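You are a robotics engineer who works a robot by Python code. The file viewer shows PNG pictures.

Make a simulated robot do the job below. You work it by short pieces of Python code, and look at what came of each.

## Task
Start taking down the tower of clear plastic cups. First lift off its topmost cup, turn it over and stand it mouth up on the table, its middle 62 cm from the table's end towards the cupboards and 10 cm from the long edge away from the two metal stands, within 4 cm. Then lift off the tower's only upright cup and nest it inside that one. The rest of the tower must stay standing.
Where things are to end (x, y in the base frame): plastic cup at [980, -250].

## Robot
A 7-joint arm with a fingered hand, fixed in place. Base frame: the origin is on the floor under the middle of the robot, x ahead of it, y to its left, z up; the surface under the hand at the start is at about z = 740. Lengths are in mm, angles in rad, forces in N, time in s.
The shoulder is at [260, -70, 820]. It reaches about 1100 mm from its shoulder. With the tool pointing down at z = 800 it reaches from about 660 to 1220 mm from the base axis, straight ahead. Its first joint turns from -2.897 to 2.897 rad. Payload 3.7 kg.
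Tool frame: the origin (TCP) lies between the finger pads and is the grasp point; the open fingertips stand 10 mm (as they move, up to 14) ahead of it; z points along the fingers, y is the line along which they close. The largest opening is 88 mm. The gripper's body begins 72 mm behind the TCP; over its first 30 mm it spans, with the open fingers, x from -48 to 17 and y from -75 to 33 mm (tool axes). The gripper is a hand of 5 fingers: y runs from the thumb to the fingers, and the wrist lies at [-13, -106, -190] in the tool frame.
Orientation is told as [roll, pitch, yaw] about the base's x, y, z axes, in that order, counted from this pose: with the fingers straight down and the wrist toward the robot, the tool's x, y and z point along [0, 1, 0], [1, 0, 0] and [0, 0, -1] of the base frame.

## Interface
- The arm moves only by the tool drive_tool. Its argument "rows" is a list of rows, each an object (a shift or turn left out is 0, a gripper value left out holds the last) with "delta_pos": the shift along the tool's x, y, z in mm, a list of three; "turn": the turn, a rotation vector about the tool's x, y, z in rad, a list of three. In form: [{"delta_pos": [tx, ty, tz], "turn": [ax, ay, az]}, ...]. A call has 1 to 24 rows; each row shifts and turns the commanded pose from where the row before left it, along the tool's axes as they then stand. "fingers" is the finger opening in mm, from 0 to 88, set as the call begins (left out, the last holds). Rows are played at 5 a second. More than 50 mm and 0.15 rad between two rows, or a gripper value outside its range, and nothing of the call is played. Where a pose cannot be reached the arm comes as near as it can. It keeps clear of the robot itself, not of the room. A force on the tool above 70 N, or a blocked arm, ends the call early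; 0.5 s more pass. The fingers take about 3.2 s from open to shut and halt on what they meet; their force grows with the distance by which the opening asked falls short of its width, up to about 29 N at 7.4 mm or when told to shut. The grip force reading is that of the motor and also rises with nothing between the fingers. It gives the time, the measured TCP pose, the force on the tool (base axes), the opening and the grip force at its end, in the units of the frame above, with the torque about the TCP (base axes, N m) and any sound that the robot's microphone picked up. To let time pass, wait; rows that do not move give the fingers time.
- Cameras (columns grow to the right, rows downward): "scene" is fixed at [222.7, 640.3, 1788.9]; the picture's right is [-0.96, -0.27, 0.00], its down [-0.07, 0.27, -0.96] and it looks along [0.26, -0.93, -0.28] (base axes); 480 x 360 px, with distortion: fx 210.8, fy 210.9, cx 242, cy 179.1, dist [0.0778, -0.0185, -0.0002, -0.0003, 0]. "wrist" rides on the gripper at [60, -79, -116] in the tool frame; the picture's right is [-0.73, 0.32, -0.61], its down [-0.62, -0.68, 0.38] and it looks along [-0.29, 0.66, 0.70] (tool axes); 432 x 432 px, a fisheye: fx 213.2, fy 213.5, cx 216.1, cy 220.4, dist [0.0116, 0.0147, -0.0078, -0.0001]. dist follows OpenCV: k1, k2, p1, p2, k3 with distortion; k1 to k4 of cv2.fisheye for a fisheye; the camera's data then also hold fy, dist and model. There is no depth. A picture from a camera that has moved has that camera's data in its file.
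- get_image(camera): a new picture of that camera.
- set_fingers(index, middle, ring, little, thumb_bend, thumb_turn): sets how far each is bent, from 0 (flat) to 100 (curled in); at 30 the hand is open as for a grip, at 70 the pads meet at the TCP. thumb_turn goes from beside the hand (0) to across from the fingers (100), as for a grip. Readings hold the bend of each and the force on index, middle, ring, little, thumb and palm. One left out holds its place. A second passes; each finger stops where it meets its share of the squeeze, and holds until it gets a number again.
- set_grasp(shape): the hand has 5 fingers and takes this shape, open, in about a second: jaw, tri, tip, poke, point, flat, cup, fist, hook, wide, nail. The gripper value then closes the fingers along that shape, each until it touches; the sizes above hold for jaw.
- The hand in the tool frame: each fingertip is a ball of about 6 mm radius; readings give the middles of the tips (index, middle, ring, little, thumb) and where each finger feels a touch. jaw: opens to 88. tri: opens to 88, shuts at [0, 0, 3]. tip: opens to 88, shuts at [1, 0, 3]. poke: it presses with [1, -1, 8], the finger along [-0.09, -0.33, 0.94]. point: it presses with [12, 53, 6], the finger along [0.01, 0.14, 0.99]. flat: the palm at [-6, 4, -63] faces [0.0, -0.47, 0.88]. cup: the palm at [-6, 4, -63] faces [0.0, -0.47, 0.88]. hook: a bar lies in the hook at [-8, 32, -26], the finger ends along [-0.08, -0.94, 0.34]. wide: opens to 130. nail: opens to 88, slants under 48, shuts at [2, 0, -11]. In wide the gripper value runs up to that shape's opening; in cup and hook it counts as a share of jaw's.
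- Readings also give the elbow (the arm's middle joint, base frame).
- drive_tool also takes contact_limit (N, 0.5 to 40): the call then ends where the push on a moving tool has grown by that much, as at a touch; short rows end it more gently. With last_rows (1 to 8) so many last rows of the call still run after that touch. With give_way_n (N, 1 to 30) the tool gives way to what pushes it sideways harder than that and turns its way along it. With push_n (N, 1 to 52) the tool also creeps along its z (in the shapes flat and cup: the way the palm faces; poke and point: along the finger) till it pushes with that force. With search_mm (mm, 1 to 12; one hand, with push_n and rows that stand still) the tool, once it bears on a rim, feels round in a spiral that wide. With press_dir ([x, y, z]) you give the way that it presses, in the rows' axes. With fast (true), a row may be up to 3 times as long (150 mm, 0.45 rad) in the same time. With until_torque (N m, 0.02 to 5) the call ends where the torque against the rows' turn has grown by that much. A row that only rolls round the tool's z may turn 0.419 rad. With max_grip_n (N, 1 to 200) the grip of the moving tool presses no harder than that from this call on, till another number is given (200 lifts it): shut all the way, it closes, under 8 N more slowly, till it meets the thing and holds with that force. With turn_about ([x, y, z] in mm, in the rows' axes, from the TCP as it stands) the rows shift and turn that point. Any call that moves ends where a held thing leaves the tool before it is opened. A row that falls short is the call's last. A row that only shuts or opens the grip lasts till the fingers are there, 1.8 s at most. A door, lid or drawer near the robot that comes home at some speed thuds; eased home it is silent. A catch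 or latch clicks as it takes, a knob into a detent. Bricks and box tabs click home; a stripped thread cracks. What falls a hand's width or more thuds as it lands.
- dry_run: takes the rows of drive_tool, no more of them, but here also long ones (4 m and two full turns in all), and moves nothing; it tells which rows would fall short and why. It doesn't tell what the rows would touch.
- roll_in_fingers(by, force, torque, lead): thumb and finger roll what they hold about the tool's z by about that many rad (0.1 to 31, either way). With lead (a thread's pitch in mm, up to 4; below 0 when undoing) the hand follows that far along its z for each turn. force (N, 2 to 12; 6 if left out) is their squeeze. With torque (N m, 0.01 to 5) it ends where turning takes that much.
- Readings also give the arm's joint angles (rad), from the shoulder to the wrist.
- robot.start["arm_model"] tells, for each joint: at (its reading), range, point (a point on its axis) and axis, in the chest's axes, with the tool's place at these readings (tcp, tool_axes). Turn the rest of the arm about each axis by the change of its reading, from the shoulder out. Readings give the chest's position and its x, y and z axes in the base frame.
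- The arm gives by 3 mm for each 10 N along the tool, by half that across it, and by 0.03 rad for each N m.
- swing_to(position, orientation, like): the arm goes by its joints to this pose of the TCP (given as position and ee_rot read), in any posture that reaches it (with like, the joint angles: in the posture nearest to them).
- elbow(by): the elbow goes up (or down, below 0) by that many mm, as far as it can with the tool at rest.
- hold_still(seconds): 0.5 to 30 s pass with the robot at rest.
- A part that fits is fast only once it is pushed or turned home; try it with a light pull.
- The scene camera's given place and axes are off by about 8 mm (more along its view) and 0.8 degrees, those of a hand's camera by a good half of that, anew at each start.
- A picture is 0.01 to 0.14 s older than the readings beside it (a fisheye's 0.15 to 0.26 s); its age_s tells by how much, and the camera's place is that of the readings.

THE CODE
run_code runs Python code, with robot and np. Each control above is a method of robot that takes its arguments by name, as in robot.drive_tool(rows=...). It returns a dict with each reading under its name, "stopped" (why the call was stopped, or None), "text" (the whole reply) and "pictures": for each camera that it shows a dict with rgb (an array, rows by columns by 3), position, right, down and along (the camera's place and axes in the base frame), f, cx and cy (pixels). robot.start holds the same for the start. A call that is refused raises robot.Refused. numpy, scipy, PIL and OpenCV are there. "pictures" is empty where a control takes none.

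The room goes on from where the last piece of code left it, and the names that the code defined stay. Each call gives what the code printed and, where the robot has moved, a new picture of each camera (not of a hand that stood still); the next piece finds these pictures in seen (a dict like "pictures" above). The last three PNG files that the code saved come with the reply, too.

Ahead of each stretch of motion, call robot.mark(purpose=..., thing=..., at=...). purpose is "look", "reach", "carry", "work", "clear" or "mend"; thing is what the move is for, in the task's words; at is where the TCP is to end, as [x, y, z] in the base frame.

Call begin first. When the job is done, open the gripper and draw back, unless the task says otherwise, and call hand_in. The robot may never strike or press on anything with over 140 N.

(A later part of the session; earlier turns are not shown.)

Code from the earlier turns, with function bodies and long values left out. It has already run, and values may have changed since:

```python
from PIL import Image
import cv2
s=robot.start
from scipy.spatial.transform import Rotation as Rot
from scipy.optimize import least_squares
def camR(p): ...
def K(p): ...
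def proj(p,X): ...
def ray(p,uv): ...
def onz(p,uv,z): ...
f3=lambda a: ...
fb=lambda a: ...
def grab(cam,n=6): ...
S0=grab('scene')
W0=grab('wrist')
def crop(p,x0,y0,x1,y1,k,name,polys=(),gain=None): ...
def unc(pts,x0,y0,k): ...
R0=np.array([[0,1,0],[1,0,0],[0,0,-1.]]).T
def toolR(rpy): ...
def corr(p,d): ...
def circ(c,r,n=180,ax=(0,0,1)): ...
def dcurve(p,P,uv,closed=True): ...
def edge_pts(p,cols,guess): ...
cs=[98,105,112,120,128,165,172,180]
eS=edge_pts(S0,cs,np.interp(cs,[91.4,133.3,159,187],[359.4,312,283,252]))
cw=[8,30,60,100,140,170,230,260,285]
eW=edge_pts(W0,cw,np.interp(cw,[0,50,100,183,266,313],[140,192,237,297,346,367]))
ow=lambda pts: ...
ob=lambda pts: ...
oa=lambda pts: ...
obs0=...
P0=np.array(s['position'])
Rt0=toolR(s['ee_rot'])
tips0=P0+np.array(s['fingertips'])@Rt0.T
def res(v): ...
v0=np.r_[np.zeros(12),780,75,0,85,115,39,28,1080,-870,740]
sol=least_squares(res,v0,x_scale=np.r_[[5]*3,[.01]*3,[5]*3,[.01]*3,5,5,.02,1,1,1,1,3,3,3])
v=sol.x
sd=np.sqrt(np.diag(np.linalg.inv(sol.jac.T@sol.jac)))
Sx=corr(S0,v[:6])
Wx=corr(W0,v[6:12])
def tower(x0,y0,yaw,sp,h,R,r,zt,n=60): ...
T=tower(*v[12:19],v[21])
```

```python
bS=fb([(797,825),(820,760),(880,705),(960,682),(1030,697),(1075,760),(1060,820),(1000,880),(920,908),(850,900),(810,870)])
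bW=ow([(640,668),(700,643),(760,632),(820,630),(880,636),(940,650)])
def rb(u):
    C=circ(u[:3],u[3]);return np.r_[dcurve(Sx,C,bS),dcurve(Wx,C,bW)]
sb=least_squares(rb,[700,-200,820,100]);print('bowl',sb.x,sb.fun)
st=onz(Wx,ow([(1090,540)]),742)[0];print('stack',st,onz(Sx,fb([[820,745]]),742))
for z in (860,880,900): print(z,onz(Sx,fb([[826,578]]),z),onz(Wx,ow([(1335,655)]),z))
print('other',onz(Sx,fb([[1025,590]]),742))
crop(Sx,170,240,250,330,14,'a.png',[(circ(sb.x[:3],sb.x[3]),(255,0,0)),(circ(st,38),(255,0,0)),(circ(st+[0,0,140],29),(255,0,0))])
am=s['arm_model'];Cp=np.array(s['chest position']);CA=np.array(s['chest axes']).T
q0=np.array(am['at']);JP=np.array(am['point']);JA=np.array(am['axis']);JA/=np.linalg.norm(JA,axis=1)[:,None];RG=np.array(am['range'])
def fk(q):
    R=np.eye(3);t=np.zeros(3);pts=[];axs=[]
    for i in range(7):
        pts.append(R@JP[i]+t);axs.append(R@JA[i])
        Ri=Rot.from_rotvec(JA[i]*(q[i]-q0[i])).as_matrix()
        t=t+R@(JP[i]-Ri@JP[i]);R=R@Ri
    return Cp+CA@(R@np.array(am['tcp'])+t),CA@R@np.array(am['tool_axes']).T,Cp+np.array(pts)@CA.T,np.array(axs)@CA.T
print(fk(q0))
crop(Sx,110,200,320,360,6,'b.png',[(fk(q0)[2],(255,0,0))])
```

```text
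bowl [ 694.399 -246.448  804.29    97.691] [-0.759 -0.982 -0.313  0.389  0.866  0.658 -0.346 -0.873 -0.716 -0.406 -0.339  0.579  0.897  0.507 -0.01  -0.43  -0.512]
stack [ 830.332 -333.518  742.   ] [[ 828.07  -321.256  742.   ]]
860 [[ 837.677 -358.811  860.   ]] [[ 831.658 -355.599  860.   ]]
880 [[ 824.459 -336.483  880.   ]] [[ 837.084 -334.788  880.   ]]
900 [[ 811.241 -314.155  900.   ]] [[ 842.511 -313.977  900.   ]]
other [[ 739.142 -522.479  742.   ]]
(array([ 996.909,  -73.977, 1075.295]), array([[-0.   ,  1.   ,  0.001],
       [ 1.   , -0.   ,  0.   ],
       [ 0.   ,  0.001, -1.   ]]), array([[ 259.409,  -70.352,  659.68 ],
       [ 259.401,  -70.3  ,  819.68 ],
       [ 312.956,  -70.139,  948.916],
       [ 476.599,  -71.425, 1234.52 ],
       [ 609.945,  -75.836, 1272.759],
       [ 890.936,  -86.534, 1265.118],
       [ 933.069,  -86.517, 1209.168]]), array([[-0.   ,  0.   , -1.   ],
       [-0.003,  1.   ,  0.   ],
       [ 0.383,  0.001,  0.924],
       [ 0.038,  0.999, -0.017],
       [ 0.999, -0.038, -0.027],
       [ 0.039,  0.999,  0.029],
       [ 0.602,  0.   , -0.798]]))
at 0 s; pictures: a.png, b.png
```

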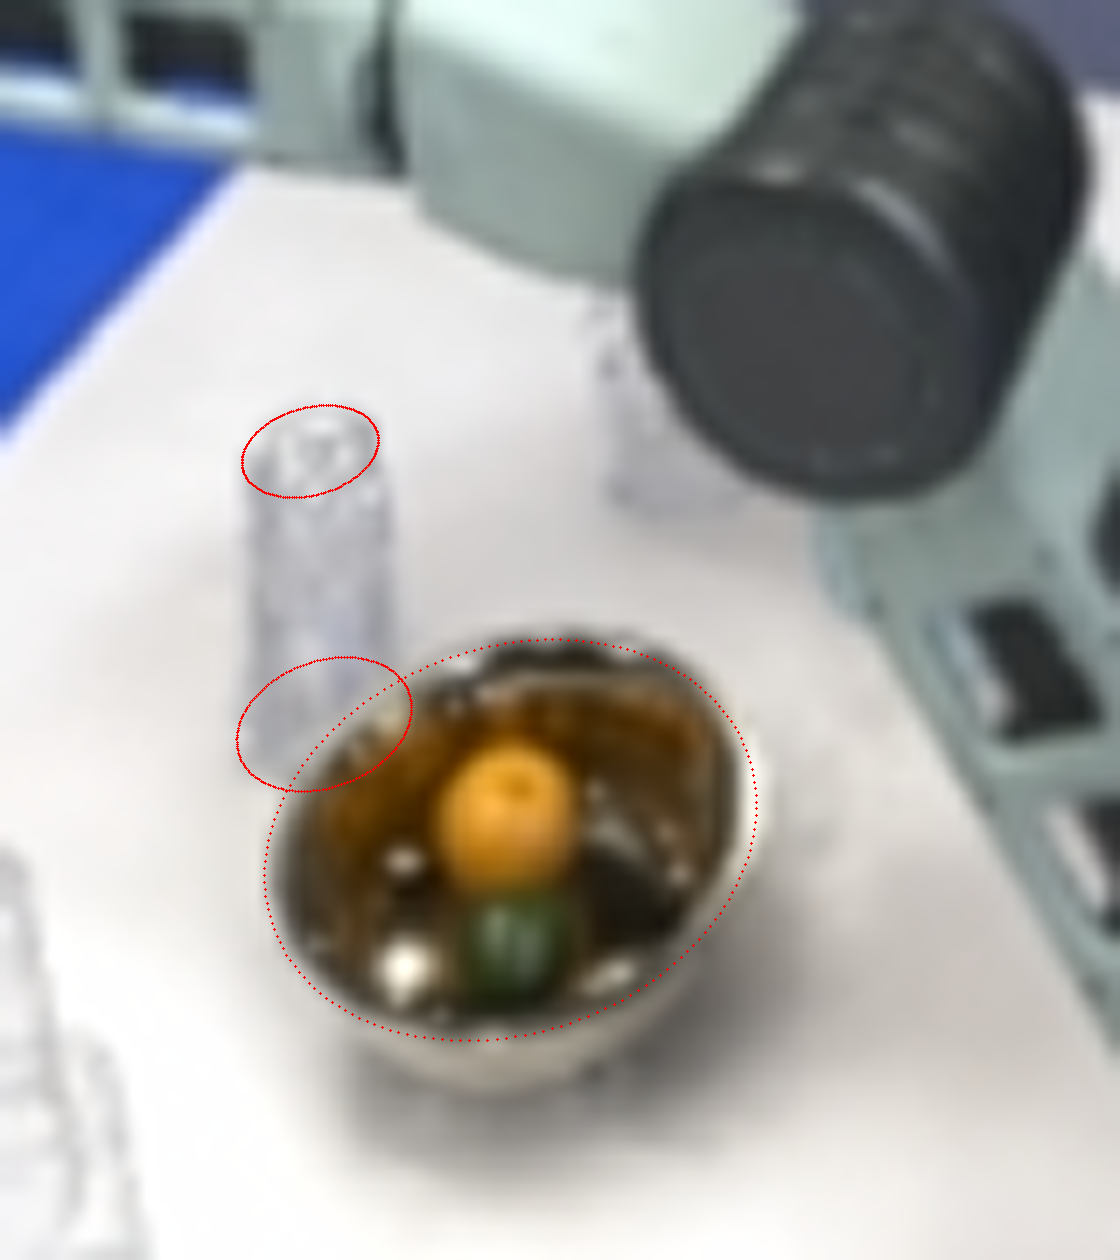

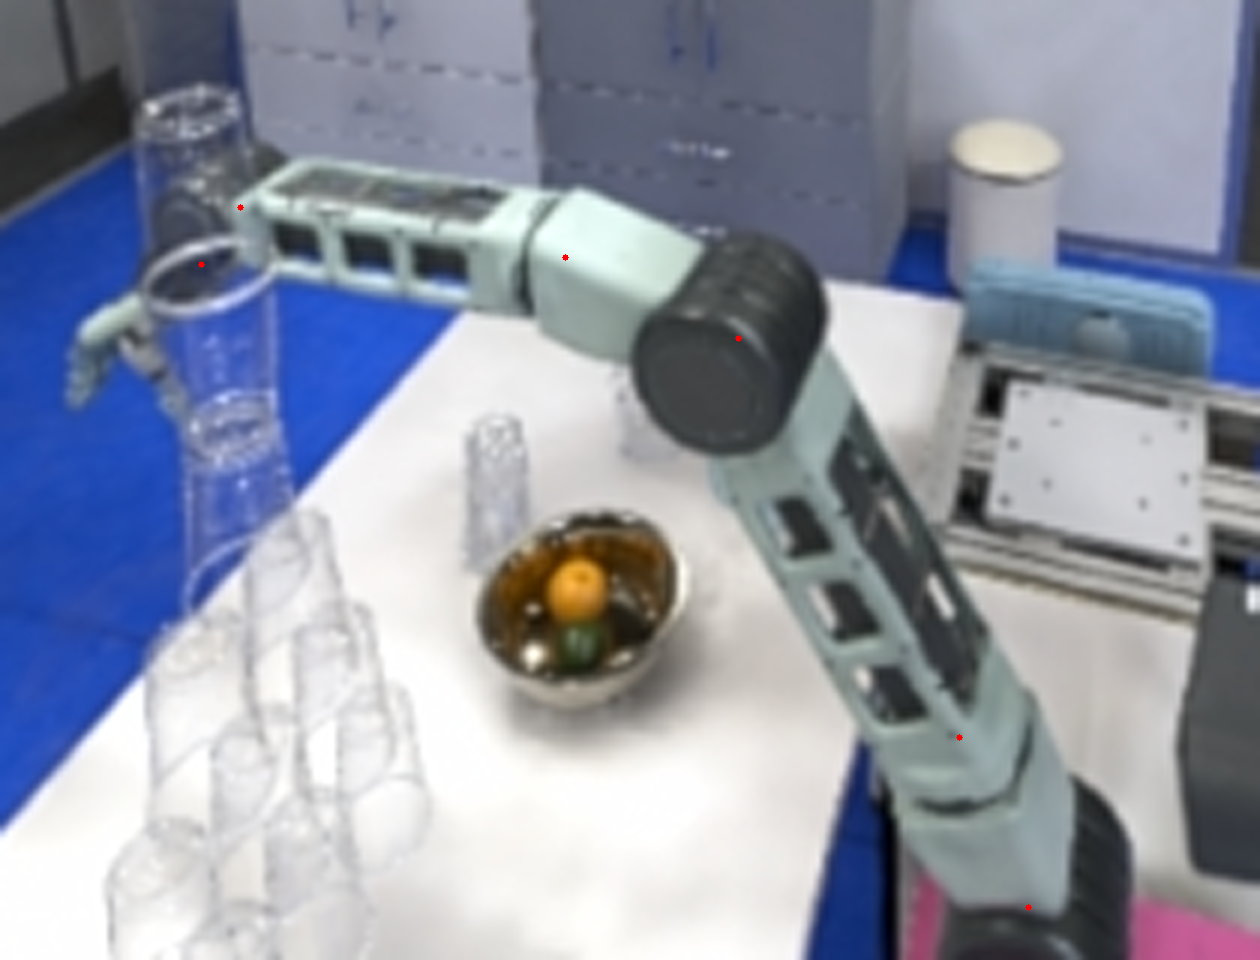

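```python
def ik(P,R,qs,w=None,qref=None):
    qref=qs if qref is None else qref
    def f(q):
        p,r,_,_=fk(q)
        return np.r_[p-P,300*Rot.from_matrix(r@R.T).as_rotvec(),1.0*(q-qref),3*q[2]]
    so=least_squares(f,np.clip(qs,RG[:,0]+1e-3,RG[:,1]-1e-3),bounds=(RG[:,0],RG[:,1]));return so.x,np.linalg.norm(so.fun[:6])
def side(head,phi,xup):
    h=np.radians(head);f=np.radians(phi);d=np.array([np.cos(h),np.sin(h),0]);u=np.array([0,0,1. if xup else -1.])
    z=d*np.cos(f)-u*np.sin(f);x=u*np.cos(f)+d*np.sin(f)
    return np.stack([x,np.cross(z,x),z],1)
TW=dict(x=781,y=72,sp=86,h=115.3,zt=741)
def obstacles(nl=6):
    o=[]
    for l in range(nl):
        m=max(4-l,1)
        for k in np.arange(m)-(m-1)/2: o.append((f'L{l}',TW['x'],TW['y']+k*TW['sp'],TW['zt']+l*TW['h'],TW['zt']+(l+1)*TW['h'],39))
    o+=[('bowl',694,-246,740,815,102),('stack',832,-333,740,884,39),('other',739,-522,740,900,50),('table',750,-200,700,741,900)]
    return o
HS=[((5,50,2),8),((-23,50,0),8),((-37,49,-16),8),((0,-50,1),9),((5,52,-30),11),((-35,50,-35),11),((5,25,-65),16),((-33,25,-65),16),((3,-42,-35),14),((5,-32,-65),18),((-13,-15,-85),36),((-13,-42,-108),42),((-13,-64,-134),42),((-13,-85,-162),42),((60,-79,-116),28)]
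def spheres(q,extra=()):
    p,R,J,A=fk(q)
    o=[(f'h{i}',p+R@np.array(c,float),r) for i,(c,r) in enumerate(list(HS)+list(extra))]
    o+=[('wr',J[5]+A[5]*t,40) for t in(-30,0,30)]
    o+=[('fa',J[4]+(J[5]-J[4])*t,45) for t in np.linspace(0,1,10)]
    o+=[('el',J[3],90)]
    return o
def clear(q,obs,extra=()):
    best={}
    for n,c,r in spheres(q,extra):
        for m,x,y,z0,z1,R in obs:
            d=np.hypot(max(np.hypot(c[0]-x,c[1]-y)-R,0),max(z0-c[2],c[2]-z1,0))-r
            if m not in best or d<best[m][0]:best[m]=(round(d),n)
    return sorted([(d,m,n) for m,(d,n) in best.items()])[:3]
for head in (0,15,30,45):
    Rg=side(head,20,False);d=np.array([np.cos(np.radians(head)),np.sin(np.radians(head)),0])
    for back in (0,140):
        q,e=ik(np.array([781,72,1352.])-d*back,Rg,np.array([0,0,0,1.8,-1,-1,-.5]));print(head,back,q,round(e,1),fk(q)[2][5],fk(q)[2][3],clear(q,obstacles(5)))
for head in (5,10,15,20,25):
    q,e=ik(np.array([980,-250,822.]),side(head,20,True),np.array([.3,.5,0,1.8,0,-.7,1.5]));print(head,q,round(e,1),fk(q)[2][5],clear(q,obstacles(5)))
```

```text
0 0 [-0.073 -0.25   0.026  1.88  -1.016 -0.664 -0.699] 0.0 [ 598.282  -33.896 1298.891] [ 184.895  -74.666 1281.956] [(10, 'L4', 'h8'), (68, 'L3', 'h14'), (150, 'L2', 'h14')]
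0 140 [-0.063 -0.554  0.056  2.079 -1.111 -0.601 -0.552] 0.0 [ 458.282  -33.892 1298.884] [  49.711  -81.099 1238.229] [(103, 'L4', 'h0'), (172, 'L3', 'h0'), (228, 'L2', 'h14')]
15 0 [ 0.019 -0.181 -0.001  1.822 -1.194 -1.008 -0.484] 0.0 [ 631.91   -77.569 1298.88 ] [ 216.451  -69.516 1285.966] [(10, 'L4', 'h8'), (68, 'L3', 'h14'), (147, 'L2', 'h14')]
15 140 [ 0.132 -0.466 -0.028  2.032 -1.276 -1.113 -0.351] 0.0 [ 496.681 -113.8   1298.873] [  88.41   -48.736 1255.068] [(103, 'L4', 'h0'), (172, 'L3', 'h0'), (220, 'L2', 'h14')]
30 0 [ 0.086 -0.084 -0.011  1.729 -1.266 -1.328 -0.366] 0.0 [ 675.699 -111.056 1298.874] [ 262.041  -70.993 1287.933] [(10, 'L4', 'h8'), (68, 'L3', 'h14'), (146, 'L2', 'h14')]
30 140 [ 0.278 -0.306 -0.058  1.924 -1.31  -1.546 -0.273] 0.0 [ 554.456 -181.053 1298.869] [ 162.187  -45.09  1277.041] [(103, 'L4', 'h0'), (172, 'L3', 'h0'), (213, 'L2', 'h14')]
45 0 [ 0.121  0.03  -0.01   1.607 -1.296 -1.61  -0.274] 0.0 [ 726.663 -132.07  1298.868] [ 314.771  -77.49  1284.601] [(10, 'L4', 'h8'), (68, 'L3', 'h14'), (145, 'L2', 'h14')]
45 140 [ 0.355 -0.119 -0.05   1.764 -1.31  -1.874 -0.207] 0.0 [ 627.669 -231.063 1298.866] [ 245.644  -67.447 1287.73 ] [(103, 'L4', 'h0'), (172, 'L3', 'h0'), (208, 'L2', 'h14')]
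5 [ 0.15   0.539 -0.024  2.023  0.587 -0.776  1.045] 0.0 [ 788.772 -160.44   875.188] [(11, 'bowl', 'wr'), (14, 'L0', 'wr'), (35, 'stack', 'h10')]
10 [ 0.184  0.534 -0.023  2.034  0.422 -0.751  1.133] 0.0 [ 781.697 -177.443  875.192] [(14, 'bowl', 'wr'), (23, 'L0', 'wr'), (29, 'stack', 'h10')]
15 [ 0.222  0.532 -0.019  2.038  0.251 -0.733  1.225] 0.0 [ 776.131 -194.997  875.195] [(11, 'bowl', 'h13'), (21, 'stack', 'h11'), (36, 'L0', 'wr')]
20 [ 0.262  0.533 -0.012  2.036  0.077 -0.723  1.318] 0.0 [ 772.115 -212.968  875.197] [(9, 'bowl', 'h13'), (12, 'stack', 'h11'), (44, 'table', 'h2')]
25 [ 0.303  0.537 -0.003  2.028 -0.097 -0.72   1.412] 0.0 [ 769.681 -231.22   875.198] [(3, 'stack', 'h11'), (9, 'bowl', 'h13'), (44, 'table', 'h2')]
at 0 s; pictures: none, as the robot has not moved
```

```python
def intool(p,P,R):
    q=dict(p);q['position']=R.T@(p['position']-P)
    for k in('right','down','along'):q[k]=R.T@p[k]
    return q
Wt=intool(Wx,P0,Rt0)
for n,uv,w in [('tip',(545,962),72),('ip',(600,925),95),('mcp',(695,865),120),('thenar',(790,760),215),('base',(890,700),170),('dip',(690,612),60),('pip',(735,592),70),('knuckle',(830,570),100),('motor',(1023,1040),0)]:
    r=ray(Wt,f3([uv]))[0]
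    for x in (0,8):
        t=(x-Wt['position'][0])/r[0];print(n,Wt['position']+r*t,'rad',round(t*w/3/213/2,1),end=' | ')
    print()
def pose(r): return np.array(r['position'],float),toolR(r['ee_rot'])
def rows_from(P,R,poses):
    rows=[]
    for P2,R2 in poses:
        rows.append(dict(delta_pos=(R.T@(P2-P)).tolist(),turn=Rot.from_matrix(R.T@R2).as_rotvec().tolist()));P,R=P2,R2
    return rows
def rowmax(rows): return max(np.linalg.norm(r['delta_pos']) for r in rows),max(np.linalg.norm(r['turn']) for r in rows)
HEAD=25;PHI=24
Rg=side(HEAD,PHI,False);dg=np.array([np.cos(np.radians(HEAD)),np.sin(np.radians(HEAD)),0])
Ppre=np.array([781,72,1352.])-dg*130
qp,e=ik(Ppre,Rg,np.array([0,0,0,1.8,-1,-1,-.5]));print(qp,e)
for bul in (0,0.15,0.25):
    print('bulge',bul)
    for t in np.linspace(0,1,11):
        q=q0+(qp-q0)*t;q[0]+=bul*np.sin(np.pi*t);print(fk(q)[0].round(),clear(q,obstacles())[:2])
```

```text
tip [  0.    -50.699   0.995] rad 7.4 | tip [  8.    -54.55  -14.782] rad 6.4 | 
ip [  0.    -42.864 -13.291] rad 9.0 | ip [  8.    -47.8   -27.092] rad 7.7 | 
mcp [  0.    -33.016 -34.831] rad 10.1 | mcp [  8.    -39.314 -45.651] rad 8.7 | 
thenar [  0.    -16.084 -50.79 ] rad 17.7 | thenar [  8.    -24.725 -59.402] rad 15.3 | 
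base [  0.    -11.242 -69.708] rad 13.1 | base [  8.    -20.553 -75.703] rad 11.3 | 
dip [ 0.    58.261  5.408] rad 8.9 | dip [  8.     39.334 -10.98 ] rad 7.7 | 
pip [  0.     53.432 -15.089] rad 9.5 | pip [  8.     35.172 -28.641] rad 8.2 | 
knuckle [ -0.     36.535 -50.499] rad 11.2 | knuckle [  8.     20.614 -59.151] rad 9.7 | 
motor [  0.    -62.494 -91.073] rad 0.0 | motor [  8.    -64.714 -94.111] rad 0.0 | 
[ 0.215 -0.342 -0.048  1.982 -1.24  -1.418 -0.389] 0.0029894190254771366
bulge 0
[ 997.  -74. 1075.] [(71, 'L4', 'fa'), (80, 'L5', 'fa')]
[1004. -115. 1116.] [(83, 'L4', 'fa'), (88, 'L5', 'fa')]
[1003. -145. 1165.] [(84, 'L4', 'wr'), (89, 'L5', 'wr')]
[ 991. -163. 1217.] [(89, 'L4', 'wr'), (93, 'L5', 'wr')]
[ 971. -166. 1268.] [(101, 'L4', 'wr'), (103, 'L5', 'wr')]
[ 940. -155. 1314.] [(116, 'L4', 'h14'), (119, 'L5', 'wr')]
[ 901. -131. 1349.] [(117, 'L5', 'h6'), (119, 'L4', 'h14')]
[ 852.  -98. 1371.] [(76, 'L5', 'h4'), (90, 'L4', 'h6')]
[ 796.  -59. 1379.] [(30, 'L5', 'h4'), (67, 'L4', 'h4')]
[ 733.  -19. 1372.] [(23, 'L5', 'h0'), (59, 'L4', 'h0')]
[ 663.   17. 1352.] [(89, 'L5', 'h0'), (93, 'L4', 'h0')]
bulge 0.15
[ 997.  -74. 1075.] [(71, 'L4', 'fa'), (80, 'L5', 'fa')]
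[1001. -149. 1116.] [(107, 'L4', 'fa'), (111, 'L5', 'fa')]
[ 993. -210. 1165.] [(132, 'L4', 'wr'), (135, 'L5', 'wr')]
[ 975. -251. 1217.] [(154, 'L4', 'wr'), (156, 'L5', 'wr')]
[ 950. -266. 1268.] [(172, 'L4', 'wr'), (174, 'L5', 'wr')]
[ 920. -256. 1314.] [(187, 'L4', 'wr'), (189, 'L5', 'wr')]
[ 885. -222. 1349.] [(192, 'L4', 'h14'), (194, 'L5', 'h6')]
[ 845. -169. 1371.] [(141, 'L5', 'h6'), (149, 'L4', 'h6')]
[ 795. -106. 1379.] [(74, 'L5', 'h4'), (97, 'L4', 'h4')]
[ 735.  -41. 1372.] [(35, 'L5', 'h0'), (65, 'L4', 'h0')]
[ 663.   17. 1352.] [(89, 'L5', 'h0'), (93, 'L4', 'h0')]
bulge 0.25
[ 997.  -74. 1075.] [(71, 'L4', 'fa'), (80, 'L5', 'fa')]
[ 999. -172. 1116.] [(123, 'L4', 'fa'), (126, 'L5', 'fa')]
[ 984. -253. 1165.] [(163, 'L4', 'wr'), (166, 'L5', 'wr')]
[ 958. -308. 1217.] [(196, 'L4', 'wr'), (198, 'L5', 'wr')]
[ 928. -331. 1268.] [(220, 'L4', 'wr'), (221, 'L5', 'wr')]
[ 898. -321. 1314.] [(234, 'L4', 'wr'), (235, 'L5', 'wr')]
[ 868. -280. 1349.] [(239, 'L4', 'wr'), (241, 'L5', 'wr')]
[ 835. -216. 1371.] [(183, 'L5', 'h6'), (190, 'L4', 'h6')]
[ 792. -138. 1379.] [(104, 'L5', 'h4'), (121, 'L4', 'h4')]
[ 735.  -56. 1372.] [(46, 'L5', 'h0'), (72, 'L4', 'h0')]
[ 663.   17. 1352.] [(89, 'L5', 'h0'), (93, 'L4', 'h0')]
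at 0 s; pictures: none, as the robot has not moved
```

```python
HS=[((5,72,-10),8),((-23,72,-12),8),((-37,66,-26),8),((0,-71,-11),9),((5,50,2),8),((-23,50,0),8),((0,-50,1),9),((5,52,-30),11),((-35,50,-35),11),((5,25,-65),14),((-33,25,-65),14),((5,-42,-40),10),((8,-25,-59),16),((-13,-15,-95),34),((-13,-42,-108),42),((-13,-64,-134),42),((-13,-85,-162),42),((60,-79,-116),28)]
def sideB(head,phi,xup): return side(head,-phi,xup)
def ease(t): return t*t*(3-2*t)
def slerp(Ra,Rb,t): return Ra@Rot.from_rotvec(Rot.from_matrix(Ra.T@Rb).as_rotvec()*t).as_matrix()
def bez(Ps,t):
    Ps=[np.array(p,float) for p in Ps]
    while len(Ps)>1: Ps=[a+(b-a)*t for a,b in zip(Ps,Ps[1:])]
    return Ps[0]
def check(poses,q,obs,extra=(),step=1):
    for i,(P,R) in enumerate(poses):
        q,e=ik(P,R,q)
        if i%step==0 or i==len(poses)-1: print(i,P.round(),q.round(2),round(e,1),clear(q,obs,extra)[:2])
    return q
HEAD=80;PHI=20
Rg=sideB(HEAD,PHI,True);dg=np.array([np.cos(np.radians(HEAD)),np.sin(np.radians(HEAD)),0]);print(Rg)
Ppre=np.array([781,72,1352.])-dg*170
N=16
poses=[(bez([P0,[960,-150,1180],[770,-190,1330],Ppre],ease(t)),slerp(Rt0,Rg,ease(t))) for t in np.arange(1,N+1)/N]
q=check(poses,q0,obstacles())
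check([(np.array([781,72,1352.]),Rg)],q,obstacles(5))
rows=rows_from(P0,Rt0,poses);print(rowmax(rows))
print(robot.dry_run(rows=rows_from(P0,Rt0,poses+[(np.array([781,72,1352.]),Rg)]))['text'])
for head in (-55,-50,-45,-40,-35):
    q,e=ik(np.array([980,-250,820.]),sideB(head,20,False),np.array([.3,.5,0,1.8,0,-.7,-1.5]));print(head,q,round(e,1),fk(q)[2][5],clear(q,obstacles(5)))
```

```text
[[-0.059  0.985  0.163]
 [-0.337 -0.174  0.925]
 [ 0.94   0.     0.342]]
0 [ 998.  -75. 1078.] [ 0.03  0.39 -0.01  1.2   0.05  0.9  -0.04] 0.0 [(76, 'L4', 'fa'), (85, 'L5', 'fa')]
1 [ 993.  -83. 1088.] [ 0.06  0.38  0.    1.19  0.12  0.92 -0.07] 0.0 [(91, 'L4', 'fa'), (97, 'L5', 'fa')]
2 [ 985.  -93. 1105.] [ 0.11  0.37  0.01  1.19  0.24  0.95 -0.12] 0.0 [(109, 'L4', 'h17'), (111, 'L3', 'h17')]
3 [ 971. -106. 1126.] [ 0.17  0.34  0.01  1.19  0.39  0.99 -0.16] 0.0 [(121, 'L4', 'h17'), (129, 'L3', 'h17')]
4 [ 951. -119. 1153.] [ 0.24  0.31  0.    1.2   0.56  1.04 -0.19] 0.0 [(137, 'L4', 'h17'), (141, 'L5', 'h17')]
5 [ 927. -132. 1182.] [ 0.31  0.28  0.    1.23  0.73  1.11 -0.21] 0.0 [(158, 'L4', 'h17'), (158, 'L5', 'h17')]
6 [ 898. -142. 1214.] [ 0.38  0.23  0.    1.27  0.9   1.18 -0.21] 0.0 [(172, 'L4', 'h6'), (173, 'L3', 'h6')]
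7 [ 868. -149. 1245.] [ 0.44  0.18 -0.    1.32  1.07  1.24 -0.2 ] 0.0 [(171, 'L4', 'h6'), (175, 'L3', 'h6')]
8 [ 837. -151. 1273.] [ 0.5   0.13 -0.    1.4   1.23  1.29 -0.16] 0.0 [(169, 'L4', 'h6'), (175, 'L5', 'h6')]
9 [ 810. -148. 1298.] [ 0.53  0.08 -0.    1.48  1.38  1.32 -0.12] 0.0 [(166, 'L4', 'h6'), (167, 'L5', 'h6')]
10 [ 788. -141. 1318.] [ 0.55  0.02 -0.    1.56  1.52  1.33 -0.08] 0.0 [(161, 'L4', 'h6'), (161, 'L5', 'h6')]
11 [ 771. -130. 1333.] [ 0.55 -0.03 -0.    1.65  1.64  1.32 -0.05] 0.0 [(154, 'L5', 'h6'), (155, 'L4', 'h6')]
12 [ 761. -118. 1343.] [ 0.53 -0.07  0.    1.72  1.75  1.3  -0.03] 0.0 [(146, 'L5', 'h6'), (148, 'L4', 'h6')]
13 [ 755. -107. 1348.] [ 0.5  -0.1   0.    1.78  1.83  1.27 -0.03] 0.0 [(136, 'L4', 'h5'), (136, 'L5', 'h5')]
14 [ 752.  -99. 1351.] [ 0.48 -0.12  0.    1.81  1.89  1.25 -0.03] 0.0 [(126, 'L5', 'h5'), (127, 'L4', 'h5')]
15 [ 751.  -95. 1352.] [ 0.46 -0.12  0.    1.83  1.91  1.24 -0.03] 0.0 [(123, 'L4', 'h5'), (123, 'L5', 'h5')]
0 [ 781.   72. 1352.] [ 0.09 -0.15  0.05  1.85  2.08  0.85 -0.22] 0.0 [(3, 'L4', 'h10'), (79, 'L3', 'h14')]
(np.float64(43.95346578889818), np.float64(0.17964703995048853))
every row is in reach
fingertips at the last pose, as now bent (base frame): [[828.0, 63.0, 1358.0], [830.0, 68.0, 1346.0], [830.0, 70.0, 1331.0], [826.0, 60.0, 1314.0], [730.0, 81.0, 1353.0]]
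-55 [ 0.187  0.512  0.007  1.998  0.163 -0.668 -1.458] 0.0 [ 793.381 -168.157  896.769] [(24, 'L0', 'wr'), (28, 'bowl', 'h17'), (34, 'table', 'h17')]
-50 [ 0.227  0.507  0.017  2.007 -0.021 -0.667 -1.351] 0.0 [ 786.961 -184.726  896.77 ] [(19, 'bowl', 'h17'), (32, 'L0', 'wr'), (34, 'table', 'h17')]
-45 [ 0.267  0.506  0.026  2.01  -0.203 -0.674 -1.245] 0.0 [ 782.007 -201.791  896.77 ] [(12, 'bowl', 'h17'), (34, 'table', 'h17'), (37, 'stack', 'wr')]
-40 [ 0.305  0.508  0.032  2.006 -0.383 -0.691 -1.14 ] 0.0 [ 778.559 -219.222  896.769] [(7, 'bowl', 'h17'), (23, 'stack', 'wr'), (34, 'table', 'h17')]
-35 [ 0.339  0.513  0.034  1.997 -0.557 -0.716 -1.04 ] 0.0 [ 776.643 -236.889  896.768] [(5, 'bowl', 'h17'), (11, 'stack', 'wr'), (34, 'table', 'h17')]
at 0 s; pictures: scene, wrist
```

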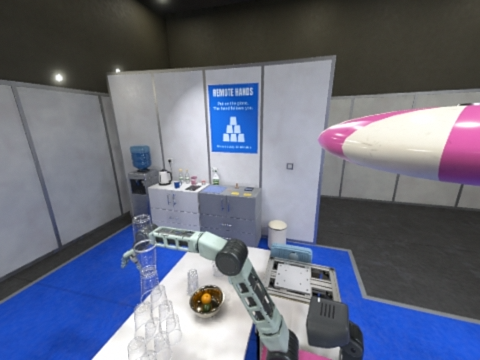

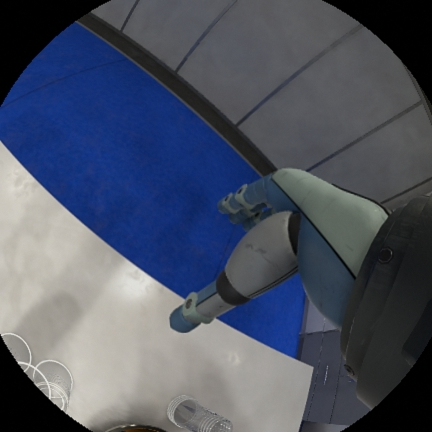

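```python
N=21
poses=[(bez([P0,[960,-140,1180],[760,-170,1330],Ppre],ease(t)),slerp(Rt0,Rg,ease(t))) for t in np.arange(1,N+1)/N]
rows=rows_from(P0,Rt0,poses);print(rowmax(rows))
robot.mark(purpose='reach',thing='topmost cup of the tower',at=[781,72,1352])
r=robot.set_grasp(shape='wide');print(r['text'])
r=robot.drive_tool(rows=rows,fingers=115,max_grip_n=4);print(r['text'])
CMD=poses[-1]
```

```text
(np.float64(33.957369960398744), np.float64(0.13748655375613617))
time: 0.9
position: [998.7, -72.5, 1074.0]
ee_rot: [-0.001, 0.002, 0.0]
ft_force: [0.1, 0.1, -0.9]
moment: [0.02, 0.02, 0.0]
opening: 127.8
grasp_force: 0.0
shape: wide
bend: [14.0, 16.0, 14.0, 5.0, 0.0, 100.0]
finger forces: [0.0, 0.1, 0.1, 0.1, 0.0, 0.0]
fingertips: [[4.6, 70.2, -11.3], [-8.6, 69.5, -10.3], [-22.9, 69.5, -12.5], [-37.9, 62.5, -28.2], [-1.2, -70.0, -12.3]]
joint angles: [-0.003, 0.393, -0.044, 1.206, 0.047, 0.899, -0.049]
elbow: [476.7, -70.9, 1234.7]
chest position: [260.4, -0.6, 819.0]
chest axes: [[1.0, 0.0, -0.0012], [0.0, 1.0, 0.0003], [0.0012, -0.0003, 1.0]]
time: 6.1
position: [750.7, -96.8, 1353.6]
ee_rot: [1.92, 0.0, -0.175]
ft_force: [-0.3, 0.7, -0.3]
moment: [0.03, -0.03, -0.02]
opening: 117.4
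grasp_force: 0.1
shape: wide
bend: [20.0, 21.0, 18.0, 10.0, 0.0, 100.0]
finger forces: [0.0, 0.0, 0.0, 0.0, 0.0, 0.1]
fingertips: [[4.5, 62.6, -6.0], [-9.2, 63.2, -5.7], [-23.2, 64.4, -9.1], [-38.1, 59.9, -27.0], [-0.5, -63.9, -6.8]]
joint angles: [0.565, -0.129, 0.084, 1.826, 1.92, 1.258, -0.017]
elbow: [245.3, -56.6, 1290.0]
joints allow a turn about the tool's z of: [1.745, -1.745]
chest position: [260.1, -0.7, 819.1]
chest axes: [[1.0, 0.0, -0.0009], [0.0, 1.0, 0.0004], [0.0009, -0.0004, 1.0]]
at 6 s; pictures: scene, wrist
```

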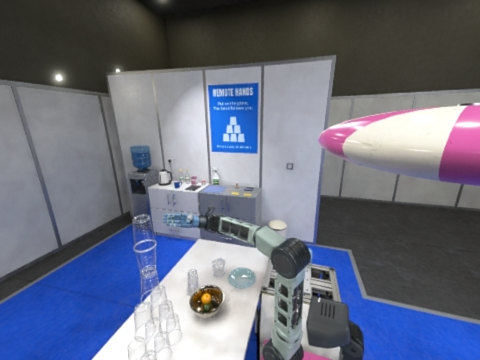

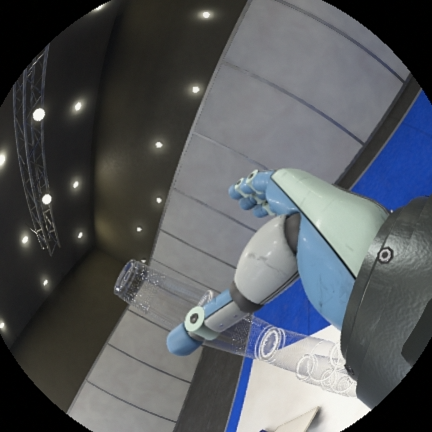

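```python
r1=r;P1,Rt1=pose(r1);S1=grab('scene',3);W1=grab('wrist',6);tips1=P1+np.array(r1['fingertips'])@Rt1.T
print(intool(W1,P1,Rt1)['position'],intool(W0,P0,Rt0)['position'],camR(intool(W1,P1,Rt1)),camR(intool(W0,P0,Rt0)),fk(r1['joint angles'])[0])
crop(W1,100,240,370,410,5,'a.png')
crop(corr(W1,v[6:12]),100,240,370,410,5,'b.png',T+[(tips1,(255,255,0))])
crop(corr(S1,v[:6]),120,200,240,300,11,'c.png',T[-6:]+[(tips1,(255,255,0)),(fk(r1['joint angles'])[2],(255,0,0)),(W1['position'][None],(255,0,255))])
```

```text
[  60.486  -80.686 -117.01 ] [  59.183  -79.017 -116.88 ] [[-0.727 -0.624 -0.289]
 [ 0.323 -0.681  0.657]
 [-0.606  0.384  0.696]] [[-0.728 -0.623 -0.288]
 [ 0.323 -0.681  0.657]
 [-0.605  0.385  0.697]] [ 748.194  -96.913 1353.85 ]
at 6 s; pictures: a.png, b.png, c.png
```

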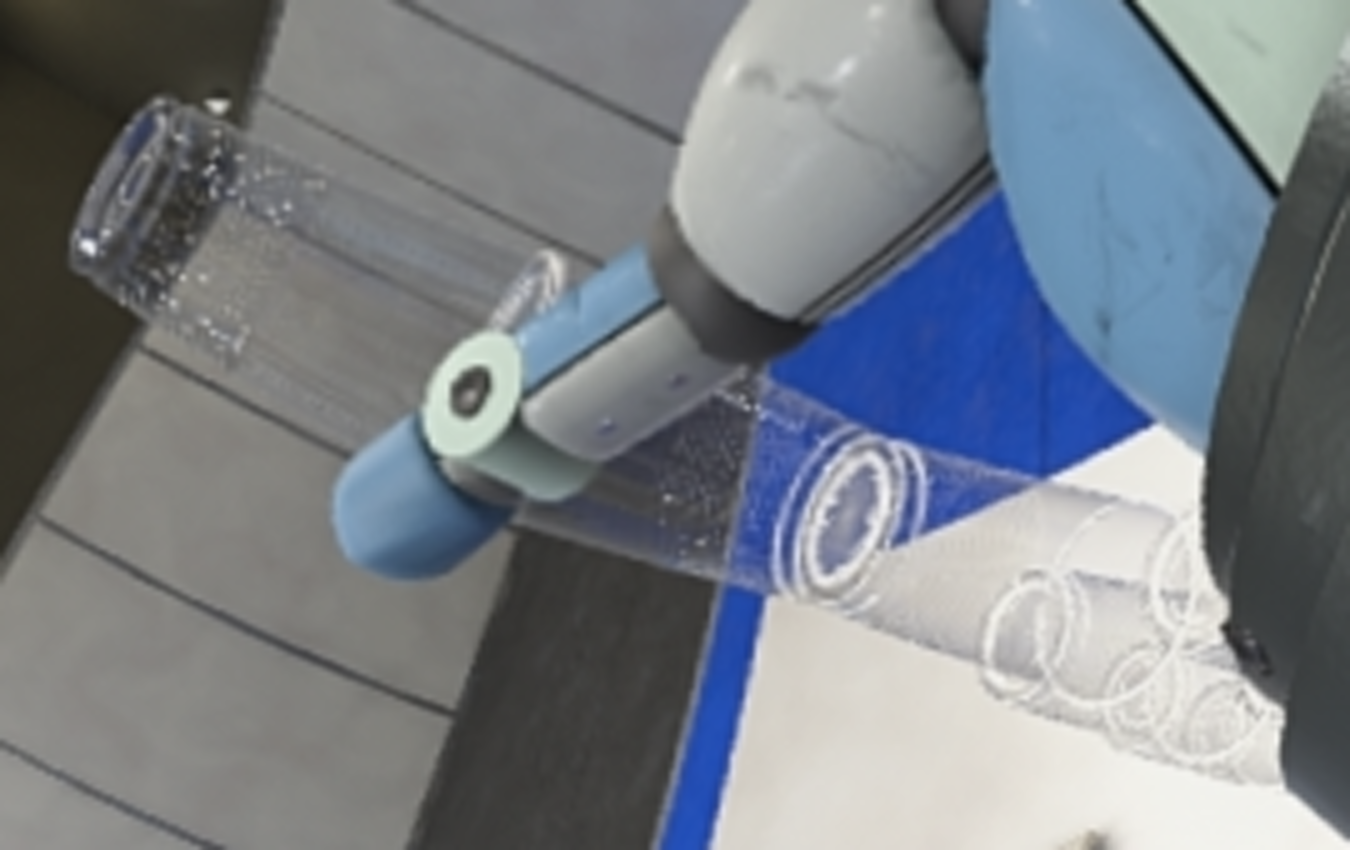

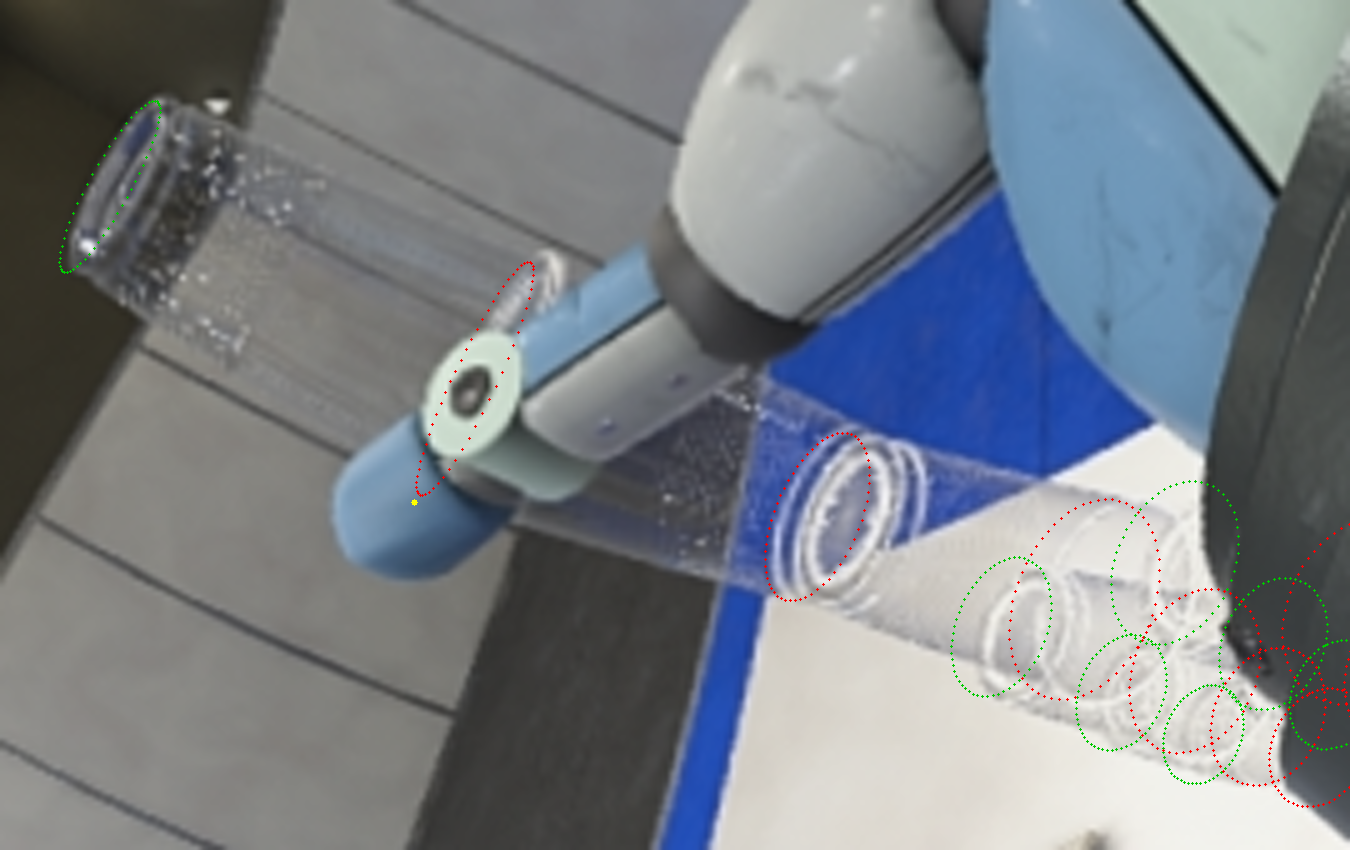

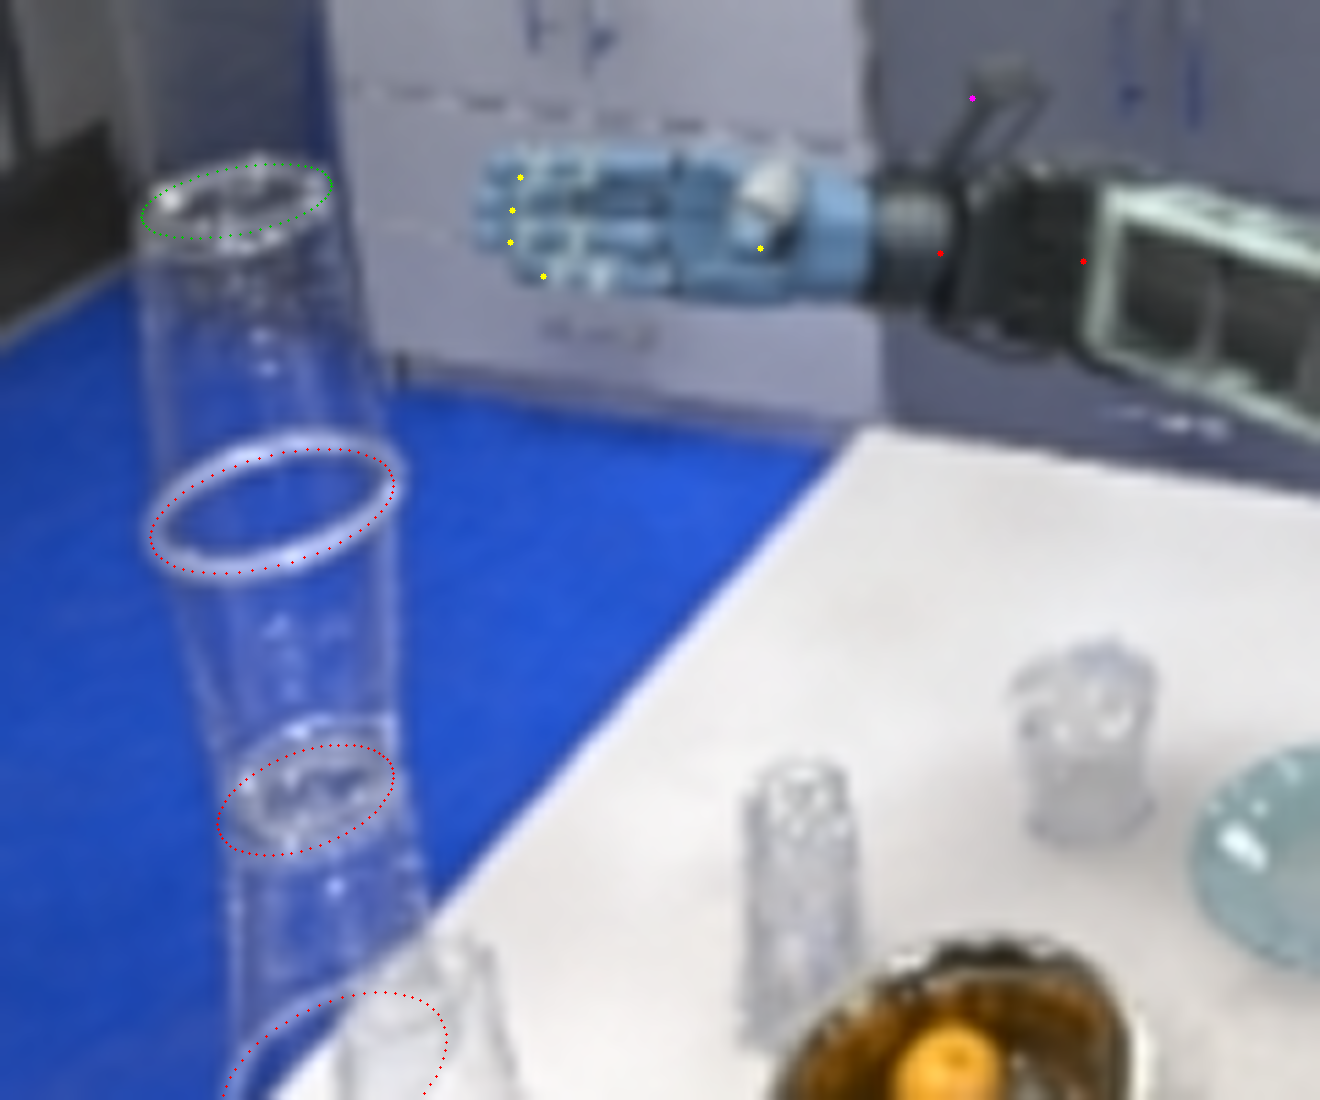

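```python
crop(W1,0,0,432,432,3,'a.png')
crop(W1,105,250,225,350,11,'b.png',gain=(20,200))
crop(W1,195,305,360,405,8,'c.png')
```

```text
at 6 s; pictures: a.png, b.png, c.png
```

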